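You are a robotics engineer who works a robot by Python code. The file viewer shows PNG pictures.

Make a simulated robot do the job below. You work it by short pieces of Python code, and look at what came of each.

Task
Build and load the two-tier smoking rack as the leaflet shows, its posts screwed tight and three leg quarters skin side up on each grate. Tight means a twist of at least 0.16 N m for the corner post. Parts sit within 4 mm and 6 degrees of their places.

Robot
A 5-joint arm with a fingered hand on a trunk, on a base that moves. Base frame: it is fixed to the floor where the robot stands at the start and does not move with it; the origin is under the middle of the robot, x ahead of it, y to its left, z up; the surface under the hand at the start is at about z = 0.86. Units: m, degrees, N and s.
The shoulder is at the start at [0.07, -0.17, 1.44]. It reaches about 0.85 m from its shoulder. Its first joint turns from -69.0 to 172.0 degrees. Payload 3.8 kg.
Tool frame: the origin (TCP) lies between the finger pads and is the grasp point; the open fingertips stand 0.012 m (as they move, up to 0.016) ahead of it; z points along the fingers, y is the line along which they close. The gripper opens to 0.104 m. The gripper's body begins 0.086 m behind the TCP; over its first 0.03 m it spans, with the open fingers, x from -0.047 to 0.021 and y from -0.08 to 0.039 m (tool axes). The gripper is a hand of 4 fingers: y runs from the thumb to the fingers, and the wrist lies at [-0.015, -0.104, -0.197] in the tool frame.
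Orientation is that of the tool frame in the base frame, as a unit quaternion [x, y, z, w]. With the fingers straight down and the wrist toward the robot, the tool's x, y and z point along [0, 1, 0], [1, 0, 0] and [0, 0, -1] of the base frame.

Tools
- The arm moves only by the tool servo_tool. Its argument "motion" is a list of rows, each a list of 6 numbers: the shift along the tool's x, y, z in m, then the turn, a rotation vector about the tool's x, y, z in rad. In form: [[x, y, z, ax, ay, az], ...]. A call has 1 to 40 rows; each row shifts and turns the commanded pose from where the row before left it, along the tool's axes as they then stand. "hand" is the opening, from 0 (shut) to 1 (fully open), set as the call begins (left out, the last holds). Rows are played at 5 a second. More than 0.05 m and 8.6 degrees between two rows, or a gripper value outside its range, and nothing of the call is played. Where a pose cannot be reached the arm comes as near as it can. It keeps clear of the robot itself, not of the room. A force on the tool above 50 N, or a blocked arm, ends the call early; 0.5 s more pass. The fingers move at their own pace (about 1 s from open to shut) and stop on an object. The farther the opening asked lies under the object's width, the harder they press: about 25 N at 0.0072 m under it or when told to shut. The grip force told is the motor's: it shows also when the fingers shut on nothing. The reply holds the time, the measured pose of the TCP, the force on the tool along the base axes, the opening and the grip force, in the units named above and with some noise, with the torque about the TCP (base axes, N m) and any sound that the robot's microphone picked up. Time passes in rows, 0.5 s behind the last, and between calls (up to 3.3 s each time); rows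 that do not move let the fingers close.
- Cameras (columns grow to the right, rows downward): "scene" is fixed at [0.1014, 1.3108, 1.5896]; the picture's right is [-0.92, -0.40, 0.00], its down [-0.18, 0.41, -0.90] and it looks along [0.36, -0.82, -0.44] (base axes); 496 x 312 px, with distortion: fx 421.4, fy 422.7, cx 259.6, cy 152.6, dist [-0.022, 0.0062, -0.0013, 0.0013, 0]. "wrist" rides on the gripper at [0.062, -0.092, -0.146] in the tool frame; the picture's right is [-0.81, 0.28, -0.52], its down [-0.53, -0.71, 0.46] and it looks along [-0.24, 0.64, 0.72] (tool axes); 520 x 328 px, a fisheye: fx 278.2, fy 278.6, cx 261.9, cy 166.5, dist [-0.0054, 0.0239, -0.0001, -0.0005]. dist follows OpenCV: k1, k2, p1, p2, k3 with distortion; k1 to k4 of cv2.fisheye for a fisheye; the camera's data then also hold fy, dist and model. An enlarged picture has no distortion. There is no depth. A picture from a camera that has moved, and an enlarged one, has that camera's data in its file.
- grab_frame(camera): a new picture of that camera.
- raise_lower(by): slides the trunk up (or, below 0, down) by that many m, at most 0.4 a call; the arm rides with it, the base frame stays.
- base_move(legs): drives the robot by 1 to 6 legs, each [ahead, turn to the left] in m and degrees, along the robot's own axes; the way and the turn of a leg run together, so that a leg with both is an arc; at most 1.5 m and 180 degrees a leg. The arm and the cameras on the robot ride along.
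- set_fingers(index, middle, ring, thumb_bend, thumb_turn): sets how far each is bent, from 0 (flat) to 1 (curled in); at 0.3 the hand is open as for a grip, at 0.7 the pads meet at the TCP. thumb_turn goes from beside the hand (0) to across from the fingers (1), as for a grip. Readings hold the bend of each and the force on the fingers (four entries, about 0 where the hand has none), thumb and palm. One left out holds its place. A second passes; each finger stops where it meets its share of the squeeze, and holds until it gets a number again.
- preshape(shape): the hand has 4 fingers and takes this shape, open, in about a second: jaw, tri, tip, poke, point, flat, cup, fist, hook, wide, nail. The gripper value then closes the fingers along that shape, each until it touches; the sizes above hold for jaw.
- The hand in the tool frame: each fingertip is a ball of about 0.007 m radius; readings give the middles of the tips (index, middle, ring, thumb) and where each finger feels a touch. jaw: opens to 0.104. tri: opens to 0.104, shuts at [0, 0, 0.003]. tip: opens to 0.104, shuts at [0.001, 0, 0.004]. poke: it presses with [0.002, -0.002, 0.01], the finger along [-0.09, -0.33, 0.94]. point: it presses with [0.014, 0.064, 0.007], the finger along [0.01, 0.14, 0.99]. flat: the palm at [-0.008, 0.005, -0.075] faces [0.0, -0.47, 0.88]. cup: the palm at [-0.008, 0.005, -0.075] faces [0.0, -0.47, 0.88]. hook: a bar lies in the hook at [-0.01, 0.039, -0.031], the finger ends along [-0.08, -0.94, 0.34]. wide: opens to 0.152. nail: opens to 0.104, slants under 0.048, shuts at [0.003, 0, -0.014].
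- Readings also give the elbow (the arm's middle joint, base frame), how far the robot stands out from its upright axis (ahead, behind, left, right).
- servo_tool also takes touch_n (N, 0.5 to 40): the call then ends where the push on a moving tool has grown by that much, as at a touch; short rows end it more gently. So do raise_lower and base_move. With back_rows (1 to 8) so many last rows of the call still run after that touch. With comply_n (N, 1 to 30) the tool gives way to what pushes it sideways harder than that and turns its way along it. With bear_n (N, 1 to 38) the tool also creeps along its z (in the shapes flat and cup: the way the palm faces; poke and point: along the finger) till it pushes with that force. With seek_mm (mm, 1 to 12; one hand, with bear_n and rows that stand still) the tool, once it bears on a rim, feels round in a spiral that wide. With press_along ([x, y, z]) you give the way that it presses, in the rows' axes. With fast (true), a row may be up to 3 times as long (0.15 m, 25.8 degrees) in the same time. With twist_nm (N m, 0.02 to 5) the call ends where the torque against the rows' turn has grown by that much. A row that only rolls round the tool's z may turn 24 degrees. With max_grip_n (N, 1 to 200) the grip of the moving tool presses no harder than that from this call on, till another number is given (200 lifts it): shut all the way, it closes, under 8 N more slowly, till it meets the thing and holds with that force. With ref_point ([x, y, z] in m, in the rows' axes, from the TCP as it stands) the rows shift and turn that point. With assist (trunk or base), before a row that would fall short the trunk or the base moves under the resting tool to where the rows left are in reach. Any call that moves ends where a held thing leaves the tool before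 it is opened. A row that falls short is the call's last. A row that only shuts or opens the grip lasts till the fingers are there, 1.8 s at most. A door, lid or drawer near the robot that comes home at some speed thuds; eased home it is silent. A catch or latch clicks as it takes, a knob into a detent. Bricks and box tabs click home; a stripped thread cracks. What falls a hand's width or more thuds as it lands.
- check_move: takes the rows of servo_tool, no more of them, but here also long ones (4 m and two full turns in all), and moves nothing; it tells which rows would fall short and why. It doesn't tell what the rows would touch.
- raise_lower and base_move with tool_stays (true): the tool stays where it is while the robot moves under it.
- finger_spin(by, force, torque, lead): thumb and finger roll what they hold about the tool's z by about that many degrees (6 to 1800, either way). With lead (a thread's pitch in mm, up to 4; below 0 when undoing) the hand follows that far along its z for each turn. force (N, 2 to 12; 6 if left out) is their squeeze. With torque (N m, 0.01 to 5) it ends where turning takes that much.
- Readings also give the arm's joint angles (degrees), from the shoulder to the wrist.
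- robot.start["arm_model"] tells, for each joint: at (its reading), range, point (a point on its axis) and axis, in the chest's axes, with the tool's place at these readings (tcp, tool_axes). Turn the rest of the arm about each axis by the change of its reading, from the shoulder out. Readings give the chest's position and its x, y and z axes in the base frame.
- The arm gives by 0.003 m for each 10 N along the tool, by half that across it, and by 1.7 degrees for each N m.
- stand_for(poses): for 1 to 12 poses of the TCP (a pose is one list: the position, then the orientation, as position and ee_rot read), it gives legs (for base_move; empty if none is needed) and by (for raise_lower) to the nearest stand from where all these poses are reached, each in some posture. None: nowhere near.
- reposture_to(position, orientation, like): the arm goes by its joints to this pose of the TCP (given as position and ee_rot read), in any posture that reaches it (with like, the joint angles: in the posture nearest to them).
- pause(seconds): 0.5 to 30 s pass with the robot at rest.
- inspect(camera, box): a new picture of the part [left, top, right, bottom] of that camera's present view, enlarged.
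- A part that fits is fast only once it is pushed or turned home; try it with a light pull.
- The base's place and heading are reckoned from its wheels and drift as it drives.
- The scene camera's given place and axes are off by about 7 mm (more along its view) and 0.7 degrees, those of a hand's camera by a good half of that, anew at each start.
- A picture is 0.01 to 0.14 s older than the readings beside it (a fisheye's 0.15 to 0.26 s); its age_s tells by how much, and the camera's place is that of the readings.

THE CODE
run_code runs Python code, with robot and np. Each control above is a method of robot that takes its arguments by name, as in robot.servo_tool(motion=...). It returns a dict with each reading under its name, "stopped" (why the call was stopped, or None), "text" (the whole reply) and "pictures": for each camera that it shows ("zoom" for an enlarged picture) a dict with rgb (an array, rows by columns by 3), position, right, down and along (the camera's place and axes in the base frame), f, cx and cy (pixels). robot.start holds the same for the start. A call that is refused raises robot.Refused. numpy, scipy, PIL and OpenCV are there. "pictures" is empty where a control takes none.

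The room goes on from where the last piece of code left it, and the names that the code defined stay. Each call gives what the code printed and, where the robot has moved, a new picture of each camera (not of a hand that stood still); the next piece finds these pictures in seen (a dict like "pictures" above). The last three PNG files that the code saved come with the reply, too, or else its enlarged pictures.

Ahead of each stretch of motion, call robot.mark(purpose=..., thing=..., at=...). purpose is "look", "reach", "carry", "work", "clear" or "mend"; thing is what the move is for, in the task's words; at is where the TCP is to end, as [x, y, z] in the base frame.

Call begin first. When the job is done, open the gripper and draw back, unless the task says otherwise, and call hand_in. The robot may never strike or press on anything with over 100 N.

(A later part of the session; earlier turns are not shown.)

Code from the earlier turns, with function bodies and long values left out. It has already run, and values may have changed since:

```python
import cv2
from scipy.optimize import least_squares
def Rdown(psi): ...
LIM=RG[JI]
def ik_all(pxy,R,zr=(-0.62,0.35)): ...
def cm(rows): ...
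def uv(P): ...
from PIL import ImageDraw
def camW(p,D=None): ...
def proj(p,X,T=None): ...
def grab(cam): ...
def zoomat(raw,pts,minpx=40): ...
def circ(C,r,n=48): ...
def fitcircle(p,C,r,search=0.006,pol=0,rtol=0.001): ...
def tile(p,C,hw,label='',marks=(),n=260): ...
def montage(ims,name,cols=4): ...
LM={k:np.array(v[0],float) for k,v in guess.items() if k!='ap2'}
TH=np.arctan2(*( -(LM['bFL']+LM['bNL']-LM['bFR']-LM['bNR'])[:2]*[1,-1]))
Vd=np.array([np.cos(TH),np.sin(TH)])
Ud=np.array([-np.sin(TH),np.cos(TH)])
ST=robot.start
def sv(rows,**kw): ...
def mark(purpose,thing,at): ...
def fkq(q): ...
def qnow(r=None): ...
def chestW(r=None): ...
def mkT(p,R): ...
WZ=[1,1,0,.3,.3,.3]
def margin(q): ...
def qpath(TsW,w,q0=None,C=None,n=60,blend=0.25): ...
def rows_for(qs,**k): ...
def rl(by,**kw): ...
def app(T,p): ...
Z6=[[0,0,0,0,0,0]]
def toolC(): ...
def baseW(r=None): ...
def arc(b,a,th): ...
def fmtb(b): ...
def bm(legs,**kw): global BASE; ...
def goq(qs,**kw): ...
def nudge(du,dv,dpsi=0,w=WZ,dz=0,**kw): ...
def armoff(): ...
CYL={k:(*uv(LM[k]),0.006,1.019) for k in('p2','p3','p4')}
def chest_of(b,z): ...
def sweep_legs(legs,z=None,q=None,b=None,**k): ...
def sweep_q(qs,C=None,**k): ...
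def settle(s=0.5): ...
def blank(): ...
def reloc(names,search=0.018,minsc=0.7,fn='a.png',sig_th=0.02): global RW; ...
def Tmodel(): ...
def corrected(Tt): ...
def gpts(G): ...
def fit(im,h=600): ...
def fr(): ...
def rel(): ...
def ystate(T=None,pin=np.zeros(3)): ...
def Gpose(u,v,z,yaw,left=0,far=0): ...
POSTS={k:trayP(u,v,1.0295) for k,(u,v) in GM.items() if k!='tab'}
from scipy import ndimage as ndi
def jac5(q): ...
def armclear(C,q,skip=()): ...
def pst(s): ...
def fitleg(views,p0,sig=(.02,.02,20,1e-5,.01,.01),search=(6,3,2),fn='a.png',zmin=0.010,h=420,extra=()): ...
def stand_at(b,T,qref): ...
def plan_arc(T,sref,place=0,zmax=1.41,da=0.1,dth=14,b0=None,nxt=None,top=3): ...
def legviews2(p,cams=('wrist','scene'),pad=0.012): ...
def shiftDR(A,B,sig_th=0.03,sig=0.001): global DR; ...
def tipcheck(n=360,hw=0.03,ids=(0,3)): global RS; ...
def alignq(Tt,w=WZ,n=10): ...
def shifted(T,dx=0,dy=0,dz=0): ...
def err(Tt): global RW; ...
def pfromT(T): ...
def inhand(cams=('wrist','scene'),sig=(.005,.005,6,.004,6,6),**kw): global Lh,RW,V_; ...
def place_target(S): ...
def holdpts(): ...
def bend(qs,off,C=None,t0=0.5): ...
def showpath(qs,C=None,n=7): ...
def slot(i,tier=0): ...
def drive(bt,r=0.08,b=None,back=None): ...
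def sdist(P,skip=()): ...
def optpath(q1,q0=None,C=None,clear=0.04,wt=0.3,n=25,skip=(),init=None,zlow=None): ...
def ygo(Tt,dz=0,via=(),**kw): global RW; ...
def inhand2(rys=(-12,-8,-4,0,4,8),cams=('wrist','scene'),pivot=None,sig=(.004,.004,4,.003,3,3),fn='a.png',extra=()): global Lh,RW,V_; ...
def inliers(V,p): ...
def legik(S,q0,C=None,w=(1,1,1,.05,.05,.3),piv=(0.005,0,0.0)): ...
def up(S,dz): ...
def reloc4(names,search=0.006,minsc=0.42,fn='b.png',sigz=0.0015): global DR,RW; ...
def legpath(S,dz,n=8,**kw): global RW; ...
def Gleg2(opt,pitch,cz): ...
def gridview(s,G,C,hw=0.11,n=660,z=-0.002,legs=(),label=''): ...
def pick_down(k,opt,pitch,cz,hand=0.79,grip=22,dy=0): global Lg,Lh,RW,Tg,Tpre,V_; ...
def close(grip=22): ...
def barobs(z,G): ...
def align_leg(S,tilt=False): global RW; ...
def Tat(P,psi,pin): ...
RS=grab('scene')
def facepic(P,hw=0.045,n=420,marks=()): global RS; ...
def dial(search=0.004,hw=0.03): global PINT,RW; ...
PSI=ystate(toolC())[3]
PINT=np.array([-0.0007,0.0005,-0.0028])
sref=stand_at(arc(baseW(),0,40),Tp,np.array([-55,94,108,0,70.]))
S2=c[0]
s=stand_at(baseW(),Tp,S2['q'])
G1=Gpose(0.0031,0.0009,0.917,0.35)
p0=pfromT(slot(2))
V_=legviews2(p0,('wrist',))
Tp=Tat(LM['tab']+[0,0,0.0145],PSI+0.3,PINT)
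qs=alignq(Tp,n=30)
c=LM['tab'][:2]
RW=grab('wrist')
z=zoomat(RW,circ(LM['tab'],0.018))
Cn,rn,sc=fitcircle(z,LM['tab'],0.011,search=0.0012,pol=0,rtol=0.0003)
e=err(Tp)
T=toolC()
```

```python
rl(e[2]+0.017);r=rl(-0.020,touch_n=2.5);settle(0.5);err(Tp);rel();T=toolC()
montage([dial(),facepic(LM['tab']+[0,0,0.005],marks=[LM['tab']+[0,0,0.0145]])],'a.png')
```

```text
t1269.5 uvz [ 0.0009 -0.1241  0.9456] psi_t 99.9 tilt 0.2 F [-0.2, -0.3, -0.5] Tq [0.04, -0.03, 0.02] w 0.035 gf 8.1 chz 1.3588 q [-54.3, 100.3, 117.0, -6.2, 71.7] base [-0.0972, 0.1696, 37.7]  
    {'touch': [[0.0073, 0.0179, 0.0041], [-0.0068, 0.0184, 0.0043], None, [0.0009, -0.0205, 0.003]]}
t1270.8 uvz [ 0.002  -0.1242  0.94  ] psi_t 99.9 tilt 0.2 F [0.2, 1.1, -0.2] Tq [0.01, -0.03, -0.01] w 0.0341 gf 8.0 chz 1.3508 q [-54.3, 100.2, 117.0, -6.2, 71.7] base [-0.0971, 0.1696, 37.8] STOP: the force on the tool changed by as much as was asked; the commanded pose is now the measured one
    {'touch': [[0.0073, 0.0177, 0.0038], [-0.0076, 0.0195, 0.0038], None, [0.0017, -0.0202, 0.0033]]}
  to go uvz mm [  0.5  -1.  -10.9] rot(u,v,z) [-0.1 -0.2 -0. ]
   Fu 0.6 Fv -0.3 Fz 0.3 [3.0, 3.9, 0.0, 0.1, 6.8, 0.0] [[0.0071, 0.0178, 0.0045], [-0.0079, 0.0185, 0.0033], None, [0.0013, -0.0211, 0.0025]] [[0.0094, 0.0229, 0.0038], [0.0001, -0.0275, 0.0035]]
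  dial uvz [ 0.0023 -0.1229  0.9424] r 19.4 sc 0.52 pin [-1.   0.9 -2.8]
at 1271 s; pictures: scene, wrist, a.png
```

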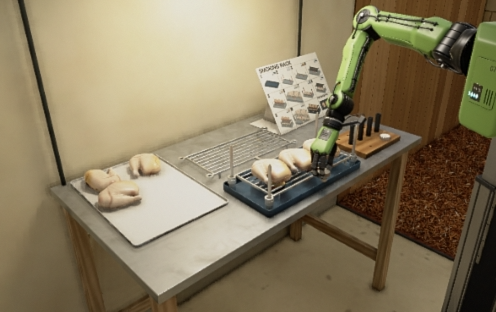

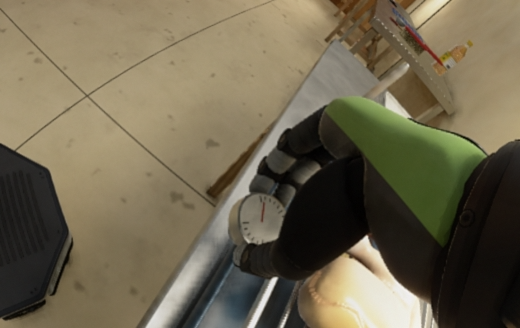

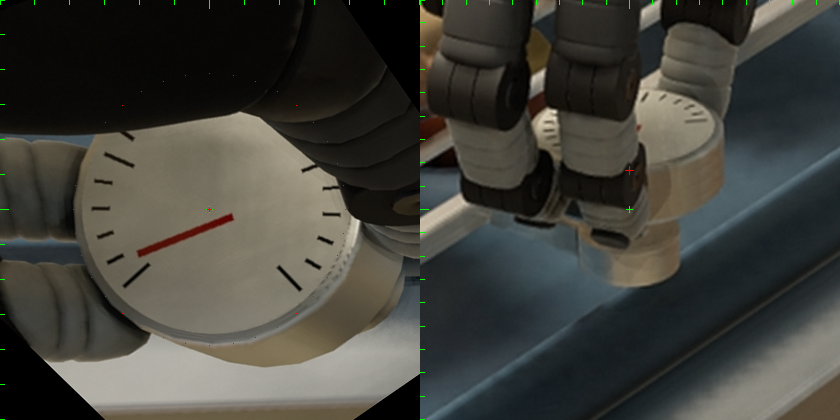

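```python
nudge(0.0002,-0.0013);r=rl(-0.013,touch_n=3);settle(0.5);err(Tp);rel();T=toolC()
montage([dial(),facepic(LM['tab']+[0,0,0.005],marks=[LM['tab']+[0,0,0.0145]])],'a.png')
```

```text
t1271.8 uvz [ 0.0009 -0.1262  0.9394] psi_t 99.9 tilt 0.2 F [-0.2, 0.1, 0.4] Tq [-0.01, 0.05, 0.02] w 0.0338 gf 7.6 chz 1.3515 q [-54.4, 100.3, 117.2, -6.5, 71.7] base [-0.0972, 0.1696, 37.7]  
    {'touch': [[0.0069, 0.018, 0.0039], [-0.0079, 0.0182, 0.0036], None, [0.0007, -0.0217, 0.0024]], "joints allow a turn about the tool's z of": [10.0, -10.0]}
t1272.9 uvz [ 0.001  -0.1257  0.9351] psi_t 99.9 tilt 0.2 F [1.2, 0.2, -0.2] Tq [0.02, -0.06, -0.01] w 0.0343 gf 7.8 chz 1.3481 q [-54.4, 100.2, 117.2, -6.4, 71.7] base [-0.0971, 0.1696, 37.7] STOP: the force on the tool changed by as much as was asked; the commanded pose is now the measured one
    {'touch': [[0.0076, 0.0183, 0.0038], [-0.0079, 0.019, 0.0041], None, [0.0015, -0.0216, 0.004]]}
  to go uvz mm [-0.2  1.5 -9. ] rot(u,v,z) [-0.2 -0.1 -0.1]
   Fu 0.5 Fv -0.1 Fz -0.9 [3.1, 4.3, 0.0, 0.1, 6.6, 0.1] [[0.007, 0.0179, 0.0037], [-0.0084, 0.0189, 0.0039], None, [0.001, -0.021, 0.0039]] [[0.0094, 0.0229, 0.0038], [0.0001, -0.0275, 0.0035]]
  dial uvz [ 0.0017 -0.1247  0.9405] r 20.5 sc 0.51 pin [-1.4 -0.5 -2.8]
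at 1273 s; pictures: scene, wrist, a.png
```

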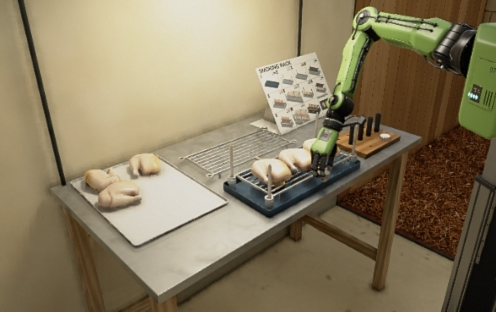

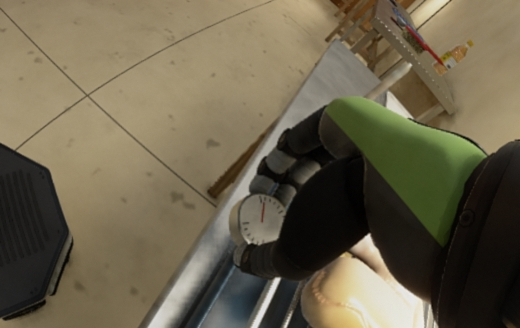

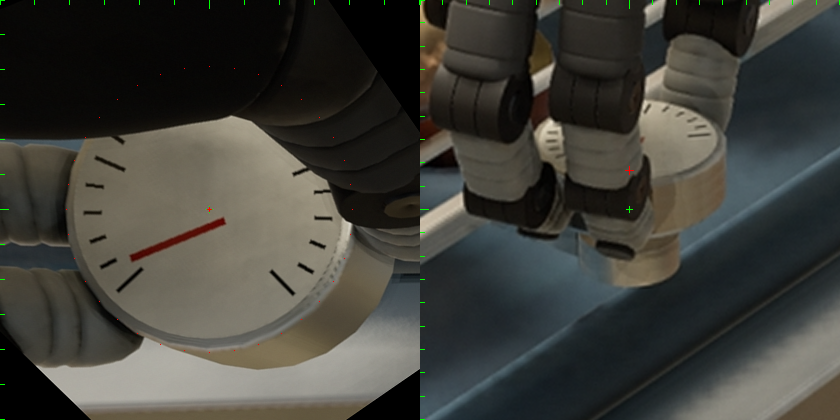

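```python
r=rl(-0.008);settle(0.5);err(Tp);rel();T=toolC()
montage([dial(),facepic(LM['tab']+[0,0,0.005],marks=[LM['tab']+[0,0,0.0145]])],'a.png')
```

```text
t1274.2 uvz [ 0.0017 -0.1251  0.9302] psi_t 99.9 tilt 0.3 F [-0.8, 1.7, 7.4] Tq [-0.03, -0.01, 0.02] w 0.0348 gf 8.7 chz 1.3412 q [-54.2, 100.5, 117.3, -6.5, 72.0] base [-0.0972, 0.1696, 37.7]  
    {'touch': [[0.0067, 0.0177, 0.0044], [-0.0076, 0.0181, 0.0031], None, [-0.0004, -0.0226, 0.003]]}
  to go uvz mm [ 0.9  1.2 -1.7] rot(u,v,z) [-0.  -0.2 -0. ]
   Fu -0.4 Fv -0.2 Fz 6.5 [3.0, 5.1, 0.1, 0.0, 7.7, 0.1] [[0.0079, 0.0173, 0.0044], [-0.0065, 0.0193, 0.0046], None, [0.0, -0.0218, 0.0025]] [[0.0094, 0.0222, 0.0045], [0.0005, -0.0274, 0.0027]]
  dial uvz [ 0.0018 -0.1237  0.9332] r 20.6 sc 0.51 pin [-2.3  0.6 -2.8]
at 1275 s; pictures: scene, wrist, a.png
```

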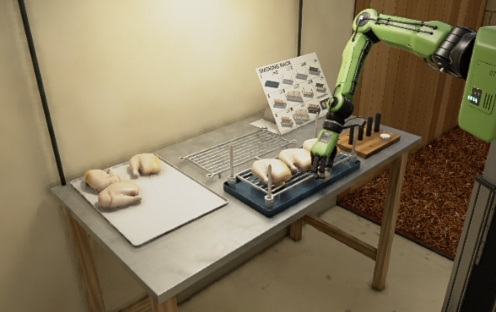

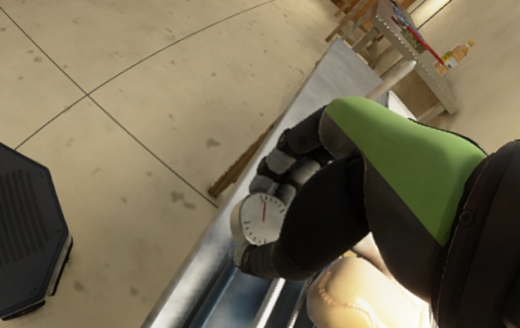

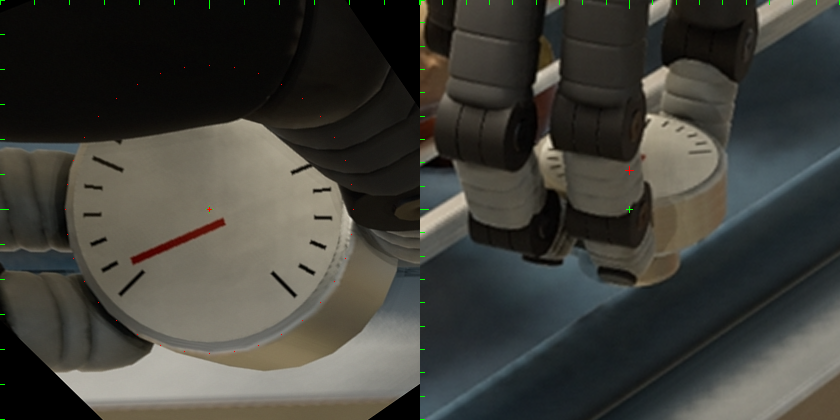

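```python
r=sv(Z6*3,hand=0.55);rel();RW=grab('wrist');Ct=LM['tab']+[0,0,0.0147]
z=zoomat(RW,circ(Ct,0.03));montage([tile(z,Ct,0.03,'',[(Ct,0.0205)],n=480),facepic(LM['tab']+[0,0,0.005],hw=0.035,n=480,marks=list(circ(Ct,0.0205))+[Ct])],'a.png')
```

```text
t1277.1 uvz [ 0.0023 -0.125   0.9301] psi_t 99.9 tilt 0.2 F [-0.2, -0.5, 0.1] Tq [0.0, -0.03, 0.0] w 0.0569 gf 0.0 chz 1.3406 q [-54.2, 100.6, 117.4, -6.7, 72.1] base [-0.0972, 0.1696, 37.7]  
    {'mean force': [-0.11, -0.27, 0.68], "joints allow a turn about the tool's z of": [10.0, -10.0]}
   Fu -0.3 Fv 0.0 Fz 0.7 [0.0, 0.0, 0.1, 0.0, 0.1, 0.0] None [[0.0092, 0.0354, 0.0036], [0.0001, -0.0373, 0.002]]
at 1277 s; pictures: scene, wrist, a.png
```

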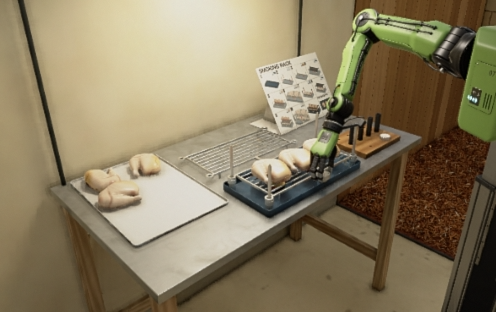

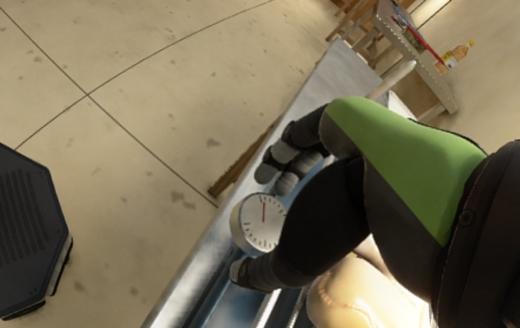

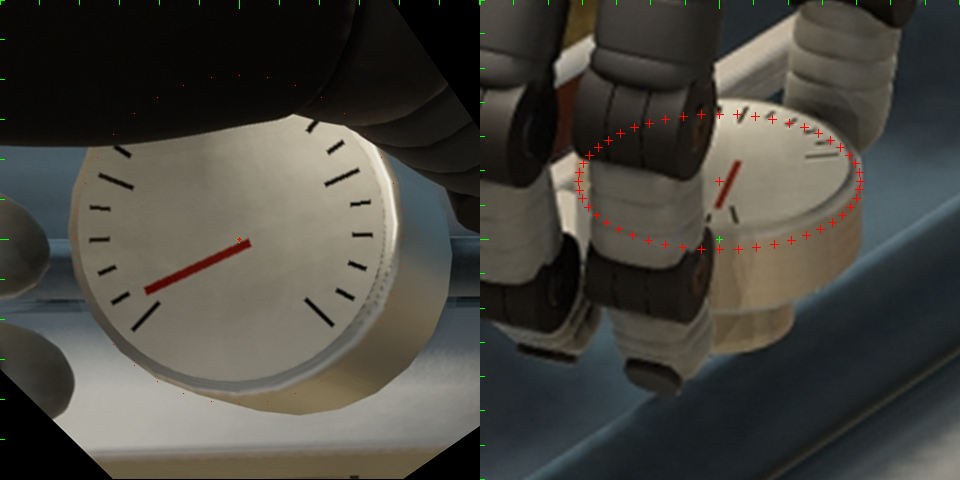

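```python
mark('work','thermometer',LM['tab']+[0,0,0.028]);rl(0.022);sv(Z6*2,hand=0.03,max_grip_n=8);fr();HELD=np.zeros((0,3))
r=rl(-0.016,touch_n=10);settle(0.5);rel();print(ST['text'][-300:] if 'sound' in ST['text'] or 'click' in ST['text'] else '');RW=grab('wrist');print(toolC()[2,3])
montage([facepic(LM['tab']+[0,0,0.005],hw=0.035,n=480,marks=list(circ(Ct,0.0205))+[Ct])],'a.png')
```

```text
t1278.1 uvz [ 0.0004 -0.1254  0.9526] psi_t 99.9 tilt 0.1 F [0.1, -0.4, 0.0] Tq [0.0, -0.02, 0.0] w 0.0569 gf 0.1 chz 1.3626 q [-54.3, 100.6, 117.4, -6.6, 72.0] base [-0.0972, 0.1696, 37.7]  
t1280.5 uvz [ 0.0032 -0.1264  0.9516] psi_t 99.9 tilt 0.2 F [-0.5, 0.2, 0.2] Tq [-0.03, 0.02, -0.01] w 0.0032 gf 0.2 chz 1.3626 q [-54.2, 100.6, 117.5, -6.7, 72.1] base [-0.0972, 0.1696, 37.7]  
    {'mean force': [0.06, 0.01, 0.23], "joints allow a turn about the tool's z of": [10.0, -10.0]}
   bend [0.69, 0.69, 0.95, 0.69, 1.0] ff [0.0, 0.0, 0.0, 0.0, 0.0, 0.1] 
   tips [[0.0083, 0.0079, 0.0035], [-0.0087, 0.0083, 0.0036], [-0.0251, -0.007, -0.0546], [-0.0002, -0.0098, 0.0037]] 
   touch None
t1282.0 uvz [ 0.0031 -0.1256  0.9414] psi_t 99.9 tilt 0.1 F [0.2, 0.1, 0.8] Tq [-0.02, -0.02, 0.0] w 0.005 gf 0.0 chz 1.3525 q [-54.2, 101.1, 117.5, -6.7, 72.5] base [-0.0971, 0.1697, 37.8] STOP: the force on the tool changed by as much as was asked; the commanded pose is now the measured one
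    {'touch': [None, None, None, [0.0029, -0.0121, 0.0114]], 'heard': 'snap'}
   Fu -0.6 Fv 0.2 Fz 1.7 [0.1, 0.1, 0.1, 0.0, 1.9, 0.0] [None, None, None, [0.0029, -0.0125, 0.0123]] [[0.0083, 0.0079, 0.0035], [-0.0001, -0.0095, 0.0033]]

0.9444752035017844
at 1283 s; pictures: scene, wrist, a.png
```

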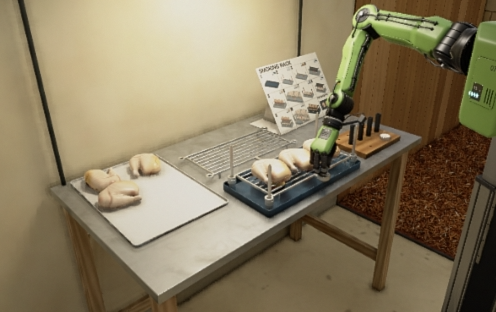

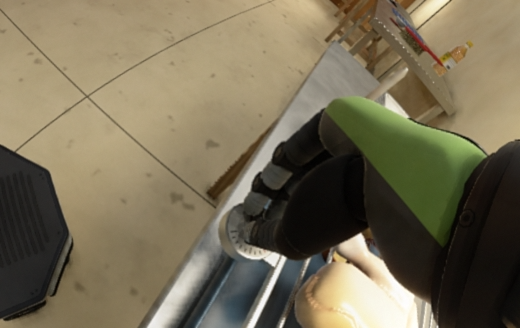

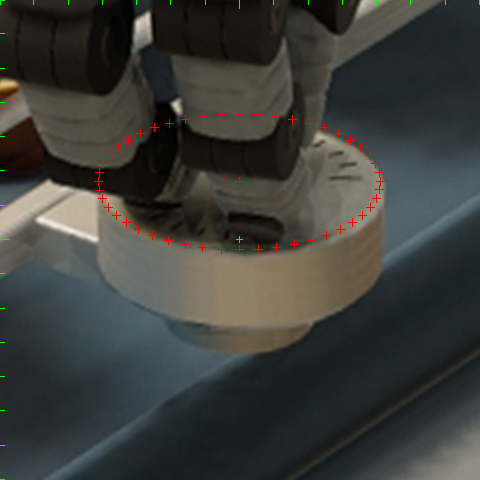

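```python
mark('clear','thermometer',LM['tab']+[0,0,0.15]);rl(1.485-ST['chest position'][2]);CYL['thL']=(*uv(LM['tab'][:2]),0.021,0.932)
PINS=np.array([-0.0002,-0.001,-0.010])  # spacer top centre in the tool frame
def qual5(q):
    J=jac5(q)[:5];A=np.linalg.pinv(J)[:,:3]*0.01;return np.linalg.norm(A,2)
def sols(P,b,zmax,psis=range(-100,101,5),pin=PINS):
    out=[];C=chest_of(b,0);Pc=app(np.linalg.inv(C),P)
    for psi in psis:
        R=Rdown(psi)
        for z,q in ik_all((Pc-R@pin)[:2],R,(-0.62,0.0)):
            zc=(P-R@pin)[2]-z
            if zc>zmax or margin(q)<6: continue
            c=armclear(chest_of(b,zc),q)
            if c>0.03: out.append(dict(q=q,z=zc,psi=psi+np.degrees(b[2]-TH),c=c,ql=qual5(q),m=margin(q)))
    return out
SEAT={k:np.r_[POSTS[k][:2],0.997] for k in POSTS}
for h in(30,38):
    b=arc(baseW(),0,h-np.degrees(baseW()[2]-TH));print('h',h)
    for k in('sp1','sp4','NR','FR','NL','FL'):
        o=sols(LM[k],b,1.45,range(-60-h,61-h,10)) if k[0]=='s' else sols(SEAT[k],b,1.35,range(-90,91,6));o.sort(key=lambda s:s['ql'])
        print('  ',k,len(o),[(round(s['psi']),round(s['z'],2),np.round(s['q']).astype(int).tolist(),round(s['ql'],1)) for s in o[:3]])
blank()
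```

```text
t1284.6 uvz [ 0.0029 -0.125   1.0744] psi_t 99.9 tilt 0.2 F [0.7, 0.4, -0.9] Tq [-0.01, -0.01, -0.01] w 0.0032 gf 0.1 chz 1.4844 q [-54.2, 100.7, 117.4, -6.7, 72.2] base [-0.0972, 0.1696, 37.7]  
h 30
   sp1 8 [(-30, np.float64(1.45), [-4, 34, 98, -77, 68], np.float64(4.6)), (-40, np.float64(1.4), [-1, 35, 104, -92, 74], np.float64(4.9)), (-50, np.float64(1.35), [5, 36, 108, -106, 79], np.float64(5.2))]
   sp4 7 [(60, np.float64(1.35), [-55, 95, 64, 43, 70], np.float64(8.6)), (50, np.float64(1.37), [-54, 92, 68, 34, 76], np.float64(9.6)), (40, np.float64(1.38), [-53, 90, 72, 24, 82], np.float64(11.7))]
   NR 17 [(24, np.float64(1.33), [-57, 138, 136, -52, 143], np.float64(12.3)), (108, np.float64(1.29), [-46, 129, 112, 27, 65], np.float64(18.1)), (114, np.float64(1.28), [-45, 131, 110, 32, 62], np.float64(18.4))]
   FR 8 [(-12, np.float64(1.33), [23, 24, 100, -94, 38], np.float64(3.5)), (30, np.float64(1.29), [-53, 141, 100, -10, 141], np.float64(6.0)), (66, np.float64(1.13), [-35, 137, 88, 33, 111], np.float64(6.8))]
   NL 0 []
   FL 1 [(42, np.float64(1.07), [94, -13, 14, -71, 1], np.float64(63.7))]
h 38
   sp1 6 [(60, np.float64(1.39), [-54, 94, 89, 14, 76], np.float64(16.9)), (50, np.float64(1.4), [-53, 92, 92, 5, 82], np.float64(25.7)), (20, np.float64(1.4), [-55, 92, 103, -24, 107], np.float64(45.1))]
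   sp4 5 [(60, np.float64(1.39), [-56, 84, 57, 46, 66], np.float64(7.2)), (50, np.float64(1.41), [-55, 81, 60, 37, 71], np.float64(7.9)), (40, np.float64(1.43), [-53, 78, 63, 28, 77], np.float64(9.3))]
   NR 0 []
   FR 15 [(-28, np.float64(1.34), [18, 33, 101, -102, 60], np.float64(3.9)), (104, np.float64(0.99), [-31, 136, 57, 85, 88], np.float64(6.5)), (98, np.float64(1.19), [-43, 126, 74, 56, 80], np.float64(8.5))]
   NL 0 []
   FL 1 [(44, np.float64(1.11), [76, -5, 46, -86, -2], np.float64(7.4))]
at 1285 s; pictures: scene, wrist, z.png
```

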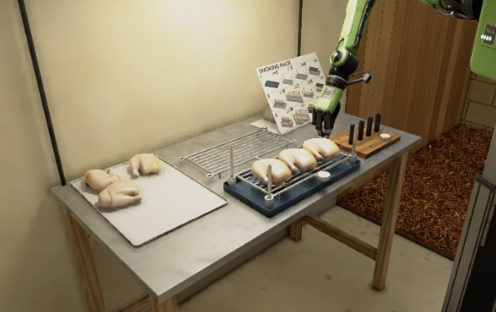

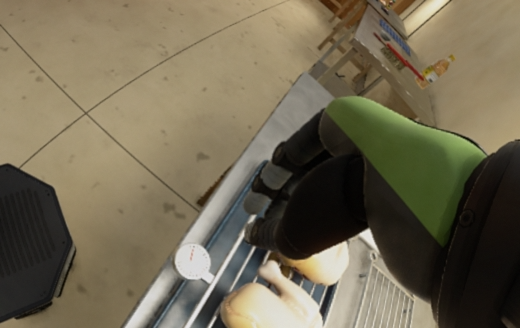

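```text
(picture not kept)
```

```python
def ikround(P,C,q0,pin=None):
    pin=PINS if pin is None else pin
    f=lambda q:(lambda T:np.r_[app(T,pin)-P,0.3*T[:2,2]])(C@fkq(q))
    r=least_squares(f,np.clip(q0,LIM[:,0]+1,LIM[:,1]-1),bounds=(LIM[:,0],LIM[:,1]),x_scale=10,xtol=1e-12,ftol=1e-12,gtol=1e-14);return r.x,np.linalg.norm(r.fun)
for h,ks in[(8,'sp3 sp4 NR FR'),(14,'sp3 sp4 NR FR'),(20,'sp3 sp4 NR FR'),(42,'sp1 sp2 NL FL'),(48,'sp1 sp2 NL FL'),(54,'sp1 sp2 NL FL')]:
    b=arc(baseW(),0,h-np.degrees(baseW()[2]-TH));print('h',h)
    for k in ks.split():
        for zc in((1.485,1.42) if k[0]=='s' else (1.36,1.25)):
            P=LM[k] if k[0]=='s' else SEAT[k];C=chest_of(b,zc);y=app(np.linalg.inv(C),P)[1];q,e=ikround(P,C,np.array([20,(-0.154-y)*100,70,-60,(-0.154-y)*200]))
            print('   ',k,zc,np.round(q),'res %.4f psi %.0f ql %.1f clr %.3f'%(e,ystate(C@fkq(q))[3],qual5(q),armclear(C,q)))
```

```text
h 8
    sp3 1.485 [ 13.  20.  76. -58.  34.] res 0.0000 psi -25 ql 4.4 clr 0.148
    sp3 1.42 [ 13.  22.  88. -72.  38.] res 0.0000 psi -29 ql 3.9 clr 0.146
    sp4 1.485 [ 14.  25.  71. -57.  43.] res 0.0000 psi -35 ql 4.9 clr 0.144
    sp4 1.42 [ 14.  27.  83. -72.  47.] res 0.0000 psi -40 ql 4.2 clr 0.141
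    NR 1.36 [  7.  -9. 122. -93. -15.] res 0.0000 psi 21 ql 3.1 clr 0.122
    NR 1.25 [  21.  -10.  130. -115.  -15.] res 0.0039 psi 23 ql 3.1 clr 0.105
    FR 1.36 [ 33.  -3.  81. -78.  -5.] res 0.0000 psi 14 ql 3.9 clr 0.070
    FR 1.25 [ 42.  -4.  90. -95.  -4.] res 0.0000 psi 14 ql 3.6 clr 0.032
h 14
    sp3 1.485 [  7.  26.  79. -60.  47.] res 0.0000 psi -30 ql 4.4 clr 0.146
    sp3 1.42 [  8.  29.  91. -76.  53.] res 0.0000 psi -37 ql 4.1 clr 0.143
    sp4 1.485 [  9.  31.  74. -62.  57.] res 0.0000 psi -42 ql 4.9 clr 0.141
    sp4 1.42 [ 10.  33.  84. -79.  64.] res 0.0000 psi -51 ql 4.5 clr 0.137
    NR 1.36 [  4.  -1. 126. -93.  -2.] res 0.0000 psi 16 ql 3.2 clr 0.122
    NR 1.25 [  19.   -1.  135. -115.   -2.] res 0.0083 psi 16 ql 3.2 clr 0.104
    FR 1.36 [ 30.   3.  87. -80.   5.] res 0.0000 psi 8 ql 3.7 clr 0.066
    FR 1.25 [ 39.   4.  95. -98.   5.] res 0.0000 psi 8 ql 3.4 clr 0.027
h 20
    sp3 1.485 [  2.  32.  82. -65.  62.] res 0.0000 psi -38 ql 4.7 clr 0.143
    sp3 1.42 [  5.  35.  92. -83.  71.] res 0.0000 psi -50 ql 4.6 clr 0.138
    sp4 1.485 [  5.  36.  74. -69.  74.] res 0.0000 psi -54 ql 5.4 clr 0.136
    sp4 1.42 [ 10.  38.  81. -90.  86.] res 0.0000 psi -72 ql 5.8 clr 0.131
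    NR 1.36 [  1.   7. 129. -94.  12.] res 0.0000 psi 10 ql 3.5 clr 0.122
    NR 1.25 [  15.    7.  138. -115.   11.] res 0.0147 psi 9 ql 3.4 clr 0.101
    FR 1.36 [ 27.  11.  92. -83.  16.] res 0.0000 psi 2 ql 3.6 clr 0.063
    FR 1.25 [  37.   11.  100. -101.   15.] res 0.0000 psi 1 ql 3.3 clr 0.023
h 42
    sp1 1.485 [ -6.  37.  87. -90. 106.] res 0.0095 psi -63 ql 887.1 clr 0.064
    sp1 1.42 [  -2.   39.   93. -107.  110.] res 0.0295 psi -72 ql 633.6 clr 0.052
    sp2 1.485 [-46.  66.  87. -16.  87.] res 0.0173 psi 15 ql 12130.5 clr 0.156
    sp2 1.42 [  -8.   43.   91. -100.  111.] res 0.0570 psi -69 ql 473.9 clr 0.042
    NL 1.36 [ 30. -12.  86. -81. -18.] res 0.0000 psi 63 ql 3.8 clr 0.122
    NL 1.25 [ 39. -13.  93. -98. -17.] res 0.0000 psi 65 ql 3.5 clr 0.100
    FL 1.36 [ 55.  -0.  41. -58.  -0.] res 0.0000 psi 42 ql 8.8 clr 0.122
    FL 1.25 [ 59.  -0.  54. -76.  -0.] res 0.0000 psi 42 ql 6.2 clr 0.100
h 48
    sp1 1.485 [-48.  66.  89. -17.  87.] res 0.0067 psi 21 ql 15588.4 clr 0.147
    sp1 1.42 [-66.  91. 105. -44. 139.] res 0.0125 psi -6 ql 78.3 clr 0.106
    sp2 1.485 [-52.  67.  88. -28. 108.] res 0.0000 psi -2 ql 11.8 clr 0.148
    sp2 1.42 [-66.  85.  99. -43. 140.] res 0.0283 psi -14 ql 28.3 clr 0.125
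    NL 1.36 [ 27.  -6.  91. -82.  -9.] res 0.0000 psi 58 ql 3.5 clr 0.122
    NL 1.25 [  37.   -7.   99. -100.   -9.] res 0.0000 psi 59 ql 3.3 clr 0.087
    FL 1.36 [ 49.   6.  51. -64.   7.] res 0.0000 psi 38 ql 6.6 clr 0.122
    FL 1.25 [ 55.   6.  62. -81.   6.] res 0.0000 psi 38 ql 5.3 clr 0.083
h 54
    sp1 1.485 [-53.  67.  94. -37. 114.] res 0.0000 psi -4 ql 9.0 clr 0.120
    sp1 1.42 [-66.  83. 103. -49. 141.] res 0.0308 psi -12 ql 23.1 clr 0.081
    sp2 1.485 [-60.  70.  90. -37. 129.] res 0.0000 psi -15 ql 9.8 clr 0.148
    sp2 1.42 [-66.  78.  96. -46. 143.] res 0.0463 psi -19 ql 14.6 clr 0.108
    NL 1.36 [ 25.   1.  96. -84.   1.] res 0.0000 psi 53 ql 3.4 clr 0.122
    NL 1.25 [  35.    1.  104. -102.    1.] res 0.0000 psi 52 ql 3.2 clr 0.073
    FL 1.36 [ 44.  13.  59. -68.  15.] res 0.0000 psi 33 ql 5.6 clr 0.122
    FL 1.25 [ 51.  14.  69. -85.  14.] res 0.0000 psi 32 ql 4.8 clr 0.071
at 1285 s; pictures: none, as the robot has not moved
```

```python
for a,h in[(0,33),(0,36),(0.04,33),(0.08,32)]:
    b=arc(baseW(),a,h-np.degrees(baseW()[2]-TH));print('h',h,fmtb(b))
    for k in 'sp1 sp2 NL FL FR'.split():
        for zc in((1.485,) if k[0]=='s' else (1.36,)):
            P=LM[k] if k[0]=='s' else SEAT[k];C=chest_of(b,zc);y=app(np.linalg.inv(C),P)[1];q,e=ikround(P,C,np.array([20,min(35,(-0.154-y)*100),80,-70,(-0.154-y)*200]))
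            print('   ',k,zc,np.round(q),'res %.4f psi %.0f ql %.1f clr %.3f'%(e,ystate(C@fkq(q))[3],qual5(q),armclear(C,q)))
```

```text
h 33 uv [-0.1781 -0.5732] head_t 33.0
    sp1 1.485 [ -8.  35.  92. -68.  70.] res 0.0000 psi -27 ql 5.0 clr 0.091
    sp2 1.485 [ -5.  37.  86. -81.  91.] res 0.0000 psi -55 ql 9.7 clr 0.106
    NL 1.36 [ 34. -21.  75. -78. -30.] res 0.0000 psi 70 ql 4.3 clr 0.122
    FL 1.36 [ 69.  -9.  11. -42.  -5.] res 0.0057 psi 46 ql 51114.7 clr 0.126
    FR 1.36 [ 18.  27.  99. -91.  46.] res 0.0000 psi -15 ql 3.7 clr 0.062
h 36 uv [-0.1781 -0.5732] head_t 36.0
    sp1 1.485 [-10.  37.  92. -73.  80.] res 0.0000 psi -34 ql 6.3 clr 0.084
    sp2 1.485 [  0.  36.  79. -92. 107.] res 0.0074 psi -75 ql 830.4 clr 0.094
    NL 1.36 [ 33. -18.  79. -79. -26.] res 0.0000 psi 68 ql 4.1 clr 0.122
    FL 1.36 [ 64.  -6.  22. -49.  -5.] res 0.0000 psi 45 ql 23.5 clr 0.122
    FR 1.36 [ 17.  31.  99. -95.  54.] res 0.0000 psi -21 ql 3.8 clr 0.061
h 33 uv [-0.1483 -0.5472] head_t 33.0
    sp1 1.485 [-13.  38.  96. -72.  80.] res 0.0000 psi -35 ql 6.7 clr 0.084
    sp2 1.485 [ -4.  37.  84. -91. 106.] res 0.0088 psi -74 ql 864.6 clr 0.092
    NL 1.36 [ 27. -22.  87. -84. -34.] res 0.0000 psi 72 ql 3.8 clr 0.122
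    FL 1.36 [ 51.  -9.  47. -62.  -9.] res 0.0000 psi 48 ql 7.3 clr 0.122
    FR 1.36 [ 13.  30. 105. -97.  55.] res 0.0000 psi -23 ql 3.7 clr 0.056
h 32 uv [-0.1191 -0.5207] head_t 32.0
    sp1 1.485 [-17.  39.  98. -76.  89.] res 0.0000 psi -44 ql 10.9 clr 0.077
    sp2 1.485 [-13.  40.  91. -85. 104.] res 0.0179 psi -65 ql 863.7 clr 0.082
    NL 1.36 [ 22. -23.  95. -88. -37.] res 0.0116 psi 72 ql 3.5 clr 0.123
    FL 1.36 [ 42. -10.  64. -70. -12.] res 0.0000 psi 49 ql 5.1 clr 0.122
    FR 1.36 [   9.   32.  110. -101.   61.] res 0.0000 psi -30 ql 3.9 clr 0.052
at 1285 s; pictures: none, as the robot has not moved
```

```python
mark('reach','spacer',LM['sp1']-[0,0,0.01]);L=[[0,14-np.degrees(baseW()[2]-TH)]];sweep_legs(L);bm(L);settle(0.5)
o=reloc(['cNR','tab','th2','sp1','sp2','sp3'],search=0.022,minsc=0.55,fn='b.png');print(fmtb(baseW()))
def qround(P,C=None,pin=None):
    C=chestW() if C is None else C;P=P-armoff();y=app(np.linalg.inv(C),P)[1];q,e=ikround(P,C,np.array([20,min(35,(-0.154-y)*100),80,-70,(-0.154-y)*200]),pin);assert e<1e-4,e;return q
qh=qround(LM['sp1']+[0,0,0.055]);qs=optpath(qh,wt=0.1);sweep_q(qs);showpath(qs);print(cm(rows_for(qs))[:60],len(rows_for(qs)))
```

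```text
legs [[0.0, -50.742]] -> uv [-0.1781 -0.5732] head_t 14.0 base/column clear [0.281  0.3324]
  clearance [('hand', 'PNR', 0.032), ('hand', 'leg2', 0.088), ('hand', 'leg1', 0.088), ('hand', 'leg0', 0.089)]
t1287.6 uvz [-0.3993 -0.1444  1.0736] psi_t 50.7 tilt 0.3 F [-0.2, -0.4, -0.5] Tq [-0.01, -0.03, 0.02] w 0.0032 gf 0.0 chz 1.4844 q [-54.2, 100.8, 117.5, -6.7, 72.3] base [-0.0933, 0.1703, -11.7]  
uv [-0.179  -0.5734] head_t 15.4
  using ['cNR', 'th2', 'sp3']
reloc shift mm [-7.6 -5.8] deg -0.87 res mm [-0.1  0.3 -0.2  0.1  0.3 -0.4]
uv [-0.1789 -0.5749] head_t 14.6
  clearance [('hand', 'sp1', 0.032), ('hand', 'sp2', 0.032), ('hand', 'sp3', 0.05), ('hand', 'sp4', 0.088)]
    [-0.406 -0.149  1.074 49.694  0.151] tilt 0 [-54. 101. 118.  -7.  72.]
    [-0.419 -0.125  1.073 35.061  9.619] tilt 10 [-46.  82. 118. -16.  66.]
    [-0.425 -0.1    1.066 20.052 16.74 ] tilt 17 [-37.  64. 118. -25.  60.]
    [-0.422 -0.072  1.052  5.856 19.52 ] tilt 20 [-27.  48. 116. -35.  53.]
    [-0.406 -0.041  1.035 -4.983 17.202] tilt 17 [-16.  35. 111. -46.  45.]
    [ -0.379  -0.011   1.018 -10.847  10.649] tilt 11 [ -4.  25. 104. -58.  38.]
    [ -0.341   0.017   1.007 -12.041  -0.   ] tilt 0 [  9.  17.  94. -70.  29.]
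every row is in reach
fingertips at the last pose, as now be 14
at 1288 s; pictures: scene, wrist, b.png
```

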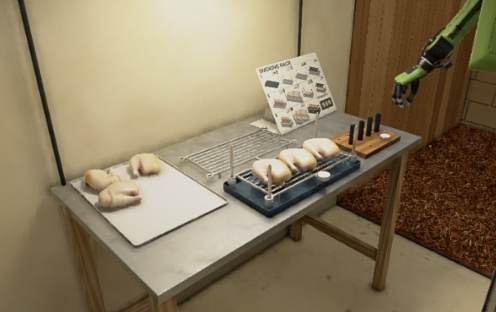

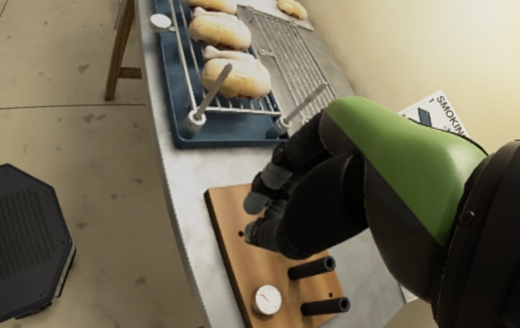

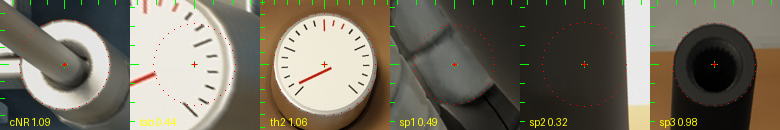

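```python
LM['thL']=LM.pop('tab')+[0,0,0.0147]
def rpath(Ws,pin=None,n=30,blend=0.3):
    """upright tool, free yaw; Ws: world points (camera-based) for the pin"""
    global RW
    pin=PINS if pin is None else pin;RW=grab('wrist');C=chestW();q=qnow();off=app(toolC(),pin)-app(Tmodel(),pin);W=np.array([app(Tmodel(),pin)]+[w-off for w in Ws]);d=np.maximum(np.linalg.norm(np.diff(W,axis=0),axis=1),1e-6);s=np.r_[0,np.cumsum(d)]
    at=lambda x:np.array([np.interp(x,s,W[:,j]) for j in range(3)]);qs=[q];q0,e=ikround(W[0],C,q,pin);dq=q-q0;q=q0
    for x in np.linspace(0,s[-1],n)[1:]:
        w=at(x)
        for i in range(1,len(W)-1):
            b=min(0.45*min(d[i-1],d[i]),blend)
            if abs(x-s[i])<b: t=(x-s[i]+b)/(2*b);w=(1-t)**2*at(s[i]-b)+2*t*(1-t)*W[i]+t*t*at(s[i]+b)
        q,e=ikround(w,C,q,pin);assert e<2e-4,('ik',e,q);qs.append(q+dq*(1-x/s[-1]))
    return np.array(qs)
def pinat(pin=None):
    global RW
    RW=grab('wrist');P=app(toolC(),PINS if pin is None else pin);return P
def uvz(P): return np.round(np.r_[uv(P[:2]),P[2]],4)
goq(qs,hand=0.42,max_grip_n=8,tail=Z6*2);reloc4(['sp1','sp2','th2','cNR','cFR'],sigz=0.001);print(uvz(pinat()),uvz(LM['sp1']))
```

```text
t1291.5 uvz [-0.3409  0.0161  1.008 ] psi_t -12.1 tilt 0.2 F [0.2, 0.0, 0.0] Tq [0.04, 0.01, -0.02] w 0.0431 gf 0.1 chz 1.4848 q [9.0, 17.2, 93.9, -70.1, 28.9] base [-0.0933, 0.1703, -11.7]  
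    {'mean force': [0.2, 0.39, -0.15], "joints allow a turn about the tool's z of": [0.0, 0.0]}
  reloc4 ['sp1', 'cNR', 'cFR'] uvz mm [ 2.3 -0.6  0.1] deg -0.05 res [0.4 0.3 0.4] bars [0, 0] rms 0.00 DRz 0.0001
[-0.3389  0.0159  1.017 ] [-0.3407  0.015   0.963 ]
at 1292 s; pictures: scene, wrist, b.png
```

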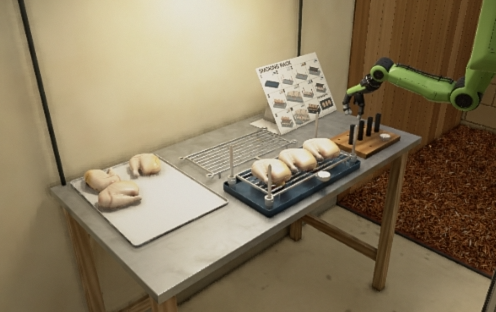

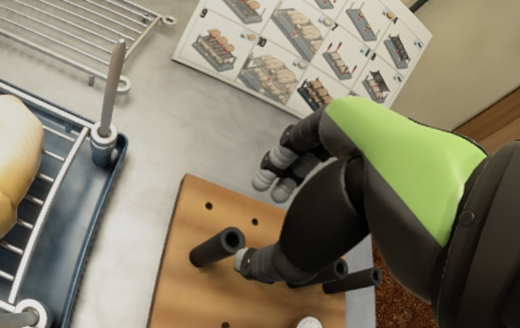

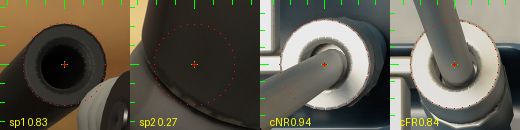

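```python
PINS=np.array([-0.0002,0.0004,-0.010])
def spacer_tile(n=400):
    global RW
    RW=grab('wrist');T=toolC();C=app(T,PINS);z=zoomat(RW,circ(C,0.02));return tile(z,C,0.02,'',[(C,0.011)],n=n)
r=goq(rpath([LM['sp1']+[0,0,0.025],LM['sp1']]),step=0.02,tail=Z6);d=pinat()-LM['sp1'];print(np.round(d*1e3,1))
if np.linalg.norm(d)<0.003:
    r=sv(Z6*4,hand=0.0,max_grip_n=8);rel();fr()
    mark('carry','spacer',SEAT['FR']-[0,0,0.01]);r=goq(rpath([pinat()+[0,0,0.04]]),step=0.015,touch_n=5,tail=Z6*2);rel();fr()
RW=grab('wrist');T=toolC();montage([spacer_tile(),facepic(app(T,PINS+[0,0,0.05]),hw=0.08,n=480,marks=[app(T,PINS),app(T,PINS+[0,0,0.08])])],'a.png')
```

```text
t1293.1 uvz [-0.3402  0.0138  0.9517] psi_t -9.8 tilt 0.3 F [-0.5, -0.5, -0.1] Tq [0.0, -0.02, -0.02] w 0.0431 gf 0.1 chz 1.4848 q [7.7, 16.0, 84.5, -58.5, 27.0] base [-0.0933, 0.1703, -11.7]  
    {"joints allow a turn about the tool's z of": [0.0, 0.0]}
[-2.1 -1.6 -0.3]
t1295.2 uvz [-0.3403  0.0138  0.9518] psi_t -9.8 tilt 0.3 F [0.2, 0.0, -0.2] Tq [0.04, 0.02, -0.03] w 0.014 gf 6.0 chz 1.4848 q [7.7, 16.0, 84.6, -58.5, 27.0] base [-0.0933, 0.1703, -11.7]  
    {'mean force': [-0.2, -0.06, 0.16], 'touch': [[0.0062, 0.0107, 0.0034], [-0.0049, 0.0108, 0.0043], None, [-0.0016, -0.0085, 0.0029]], "joints allow a turn about the tool's z of": [0.0, 0.0]}
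   Fu -0.1 Fv -0.2 Fz 0.2 [2.9, 3.2, 0.0, 0.1, 5.1, 0.0] [[0.0062, 0.0107, 0.0034], [-0.0049, 0.0108, 0.0043], None, [-0.0016, -0.0085, 0.0029]] [[0.0077, 0.0147, 0.003], [0.0004, -0.0144, 0.0033]]
   bend [0.63, 0.64, 0.99, 0.65, 1.0] ff [2.9, 3.2, 0.0, 0.1, 5.1, 0.0] 
   tips [[0.0077, 0.0147, 0.003], [-0.0088, 0.014, 0.0035], [-0.0247, -0.0076, -0.0603], [0.0004, -0.0144, 0.0033]] 
   touch [[0.0062, 0.0107, 0.0034], [-0.0049, 0.0108, 0.0043], None, [-0.0016, -0.0085, 0.0029]]
t1297.3 uvz [-0.3402  0.0129  0.993 ] psi_t -12.0 tilt 0.3 F [0.5, 0.5, -0.7] Tq [-0.03, 0.04, -0.01] w 0.0129 gf 7.8 chz 1.4848 q [7.9, 17.1, 92.4, -67.0, 29.1] base [-0.0933, 0.1703, -11.7]  
    {'mean force': [-0.09, -0.45, -0.16], 'touch': [[0.0061, 0.0102, 0.0034], [-0.0049, 0.011, 0.0037], None, [0.0003, -0.0083, 0.0034]], "joints allow a turn about the tool's z of": [0.0, 0.0]}
   Fu -0.4 Fv 0.1 Fz -0.2 [4.1, 4.1, 0.2, 0.1, 7.1, 0.1] [[0.0061, 0.0102, 0.0034], [-0.0049, 0.011, 0.0037], None, [0.0003, -0.0083, 0.0034]] [[0.0077, 0.0147, 0.003], [0.0004, -0.0144, 0.0033]]
   bend [0.63, 0.65, 1.0, 0.65, 1.0] ff [4.1, 4.1, 0.2, 0.1, 7.1, 0.1] 
   tips [[0.0077, 0.0147, 0.003], [-0.0088, 0.014, 0.0035], [-0.0251, -0.0036, -0.0662], [0.0004, -0.0144, 0.0033]] 
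   touch [[0.0061, 0.0102, 0.0034], [-0.0049, 0.011, 0.0037], None, [0.0003, -0.0083, 0.0034]]
at 1297 s; pictures: scene, wrist, a.png
```

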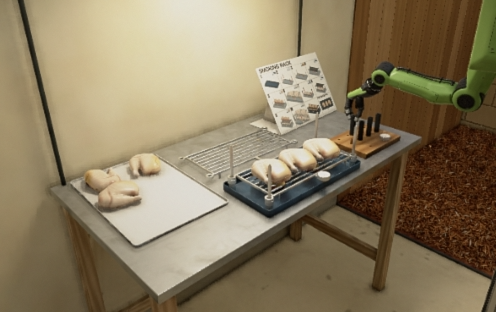

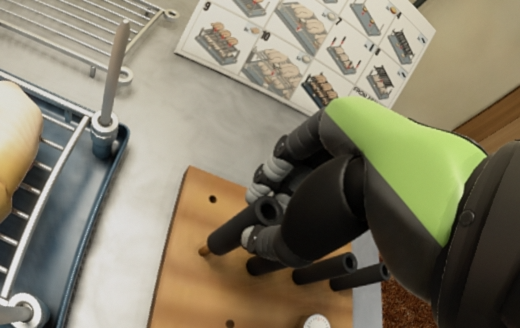

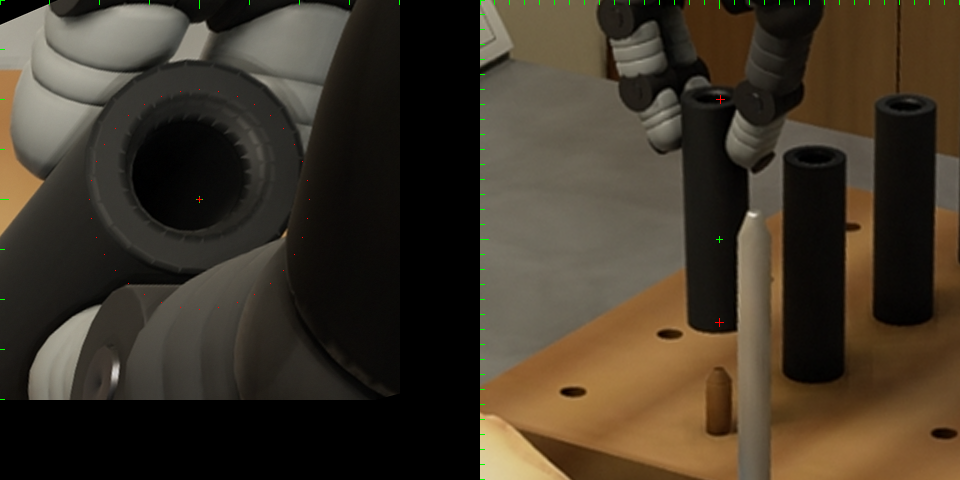

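```python
def tubeaxis(fn='a.png',post=None,cams=('wrist','scene'),n=380):
    """returns top and bottom centres (world) of the held spacer"""
    global RW,RS
    RW=grab('wrist');RS=grab('scene');T=toolC();A=app(T,PINS);ax=T[:3,2];obs=[];Z={}
    for cam,raw in(('wrist',RW),('scene',RS)):
        pts=np.vstack([circ(A+ax*h,0.022) for h in(0,0.10)]);z=zoomat(raw,pts);Z[cam]=z;o=camW(z)[:3,3];I=cv2.GaussianBlur(z['rgb'].astype(np.float32),(0,0),1).max(2);t=np.arange(-19,19.01,0.25)*1e-3;k=0
        if cam not in cams: continue
        for h in np.arange(0.026,0.0751,0.004):
            P=A+ax*h;e=np.cross(P-o,ax);e/=np.linalg.norm(e);px=proj(z,P+t[:,None]*e);f=ndi.map_coordinates(I,[px[:,1],px[:,0]],order=1,mode='nearest');g=np.gradient(ndi.gaussian_filter1d(f,1.5));w=88
            sc=np.minimum(-g[:-w],g[w:]);sc=np.maximum.reduce([np.minimum(-g[:-w],np.roll(g,j)[w:]) for j in(-2,0,2)]);i=sc.argmax()
            if sc[i]>1.0 and np.percentile(f[i+8:i+w-8],80)<85: Q=P+e*t[i+w//2];obs.append((o,(Q-o)/np.linalg.norm(Q-o),Q));k+=1
        print('  ',cam,k,end='')
    def line(x): return A+x[0]*T[:3,0]+x[1]*T[:3,1],A+0.08*ax+x[2]*T[:3,0]+x[3]*T[:3,1]
    def f(x):
        a,b=line(x);r=[]
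        for o,d,Q in obs: m=np.cross(d,b-a);r.append((a-o)@m/np.linalg.norm(m)/0.0007)
        return np.r_[r,x[:2]/0.001,(x[2:]-x[:2])/0.003]
    s=least_squares(f,np.zeros(4),x_scale=1e-3,loss='soft_l1');a,b=line(s.x);print('  top',uvz(a),'bottom',uvz(b),'tool mm',np.round(s.x*1e3,1))
    if post is not None: print('   post - bottom mm',np.round(1e3*(uv(POSTS[post][:2])-uv(b[:2])),1),'gap %.4f'%(b[2]-POSTS[post][2]))
    ims=[]
    for z in Z.values():
        im=fit(z['rgb'],n);k=im.height/z['rgb'].shape[0];d=ImageDraw.Draw(im)
        for X,col in[(np.vstack([circ(a,0.011),circ(b,0.011)]),(255,0,0))]+([(circ(POSTS[post],0.002),(0,255,255))] if post else []):
            for x,y in (proj(z,X)+0.5)*k-0.5: d.point((x,y),fill=col)
        ims.append(im)
    montage(ims,fn);return a,b
CYL.pop('sp1');PINS=np.array([-0.0002,0.0028,-0.0105]);HELD=np.array([PINS+[x,y,h] for x,y in((.011,0),(-.011,0),(0,.011),(0,-.011)) for h in(0.02,0.04,0.06,0.08)])
def hoverP(k,gap=0.014): return POSTS[k]+[0,0,0.08+gap]
P0=pinat();qs=rpath([np.r_[P0[:2]*0.9+0.1*hoverP('FR')[:2],1.135],hoverP('FR')+[0,0,0.004],hoverP('FR')]);sweep_q(qs);showpath(qs,n=5);print(cm(rows_for(qs))[:40])
r=goq(qs,tail=Z6*2);reloc4(['cFR','cNR','Tab2','gNR','gFR'],sigz=0.001);a,b=tubeaxis(post='FR')
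```

```text
clearance [('held', 'PFR', 0.013), ('hand', 'sp2', 0.018), ('held', 'sp2', 0.038), ('held', 'board', 0.04)]
    [ -0.341   0.014   0.993 -11.801   0.217] tilt 0 [  8.  17.  92. -67.  29.]
    [ -0.334   0.018   1.058 -13.93    0.165] tilt 0 [ 11.  18. 102. -80.  30.]
    [ -0.316   0.028   1.108 -12.442   0.116] tilt 0 [ 17.  17. 105. -89.  27.]
    [-0.27   0.053  1.12  -3.595  0.065] tilt 0 [ 23.  11. 100. -87.  17.]
    [-0.208  0.087  1.113  7.173 -0.   ] tilt 0 [ 30.   4.  88. -81.   6.]
every row is in reach
fingertips at the 
t1300.0 uvz [-0.2086  0.0865  1.1132] psi_t 7.4 tilt 0.4 F [-0.6, 0.4, -0.3] Tq [-0.01, 0.01, -0.01] w 0.015 gf 7.8 chz 1.4848 q [29.7, 4.5, 87.7, -81.1, 6.3] base [-0.0933, 0.1703, -11.7]  
    {'mean force': [0.08, 0.18, 0.02], 'touch': [[0.0053, 0.0112, 0.0031], [-0.0051, 0.0117, 0.0041], None, [-0.0011, -0.0089, 0.0034]], "joints allow a turn about the tool's z of": [0.0, 0.0]}
  reloc4 ['cFR', 'Tab2', 'gNR', 'gFR'] uvz mm [-1.1 -1.2 -0.1] deg 0.12 res [1.3 0.7 0.5 0.7] bars [0, 0] rms 0.00 DRz -0.0000
   wrist 10   scene 13  top [-0.2073  0.0888  1.1233] bottom [-0.2112  0.0911  1.0433] tool mm [ 1.7  1.  -2.4  3.2]
   post - bottom mm [ 4.3 -1.9] gap 0.0138
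at 1300 s; pictures: scene, wrist, b.png, a.png
```

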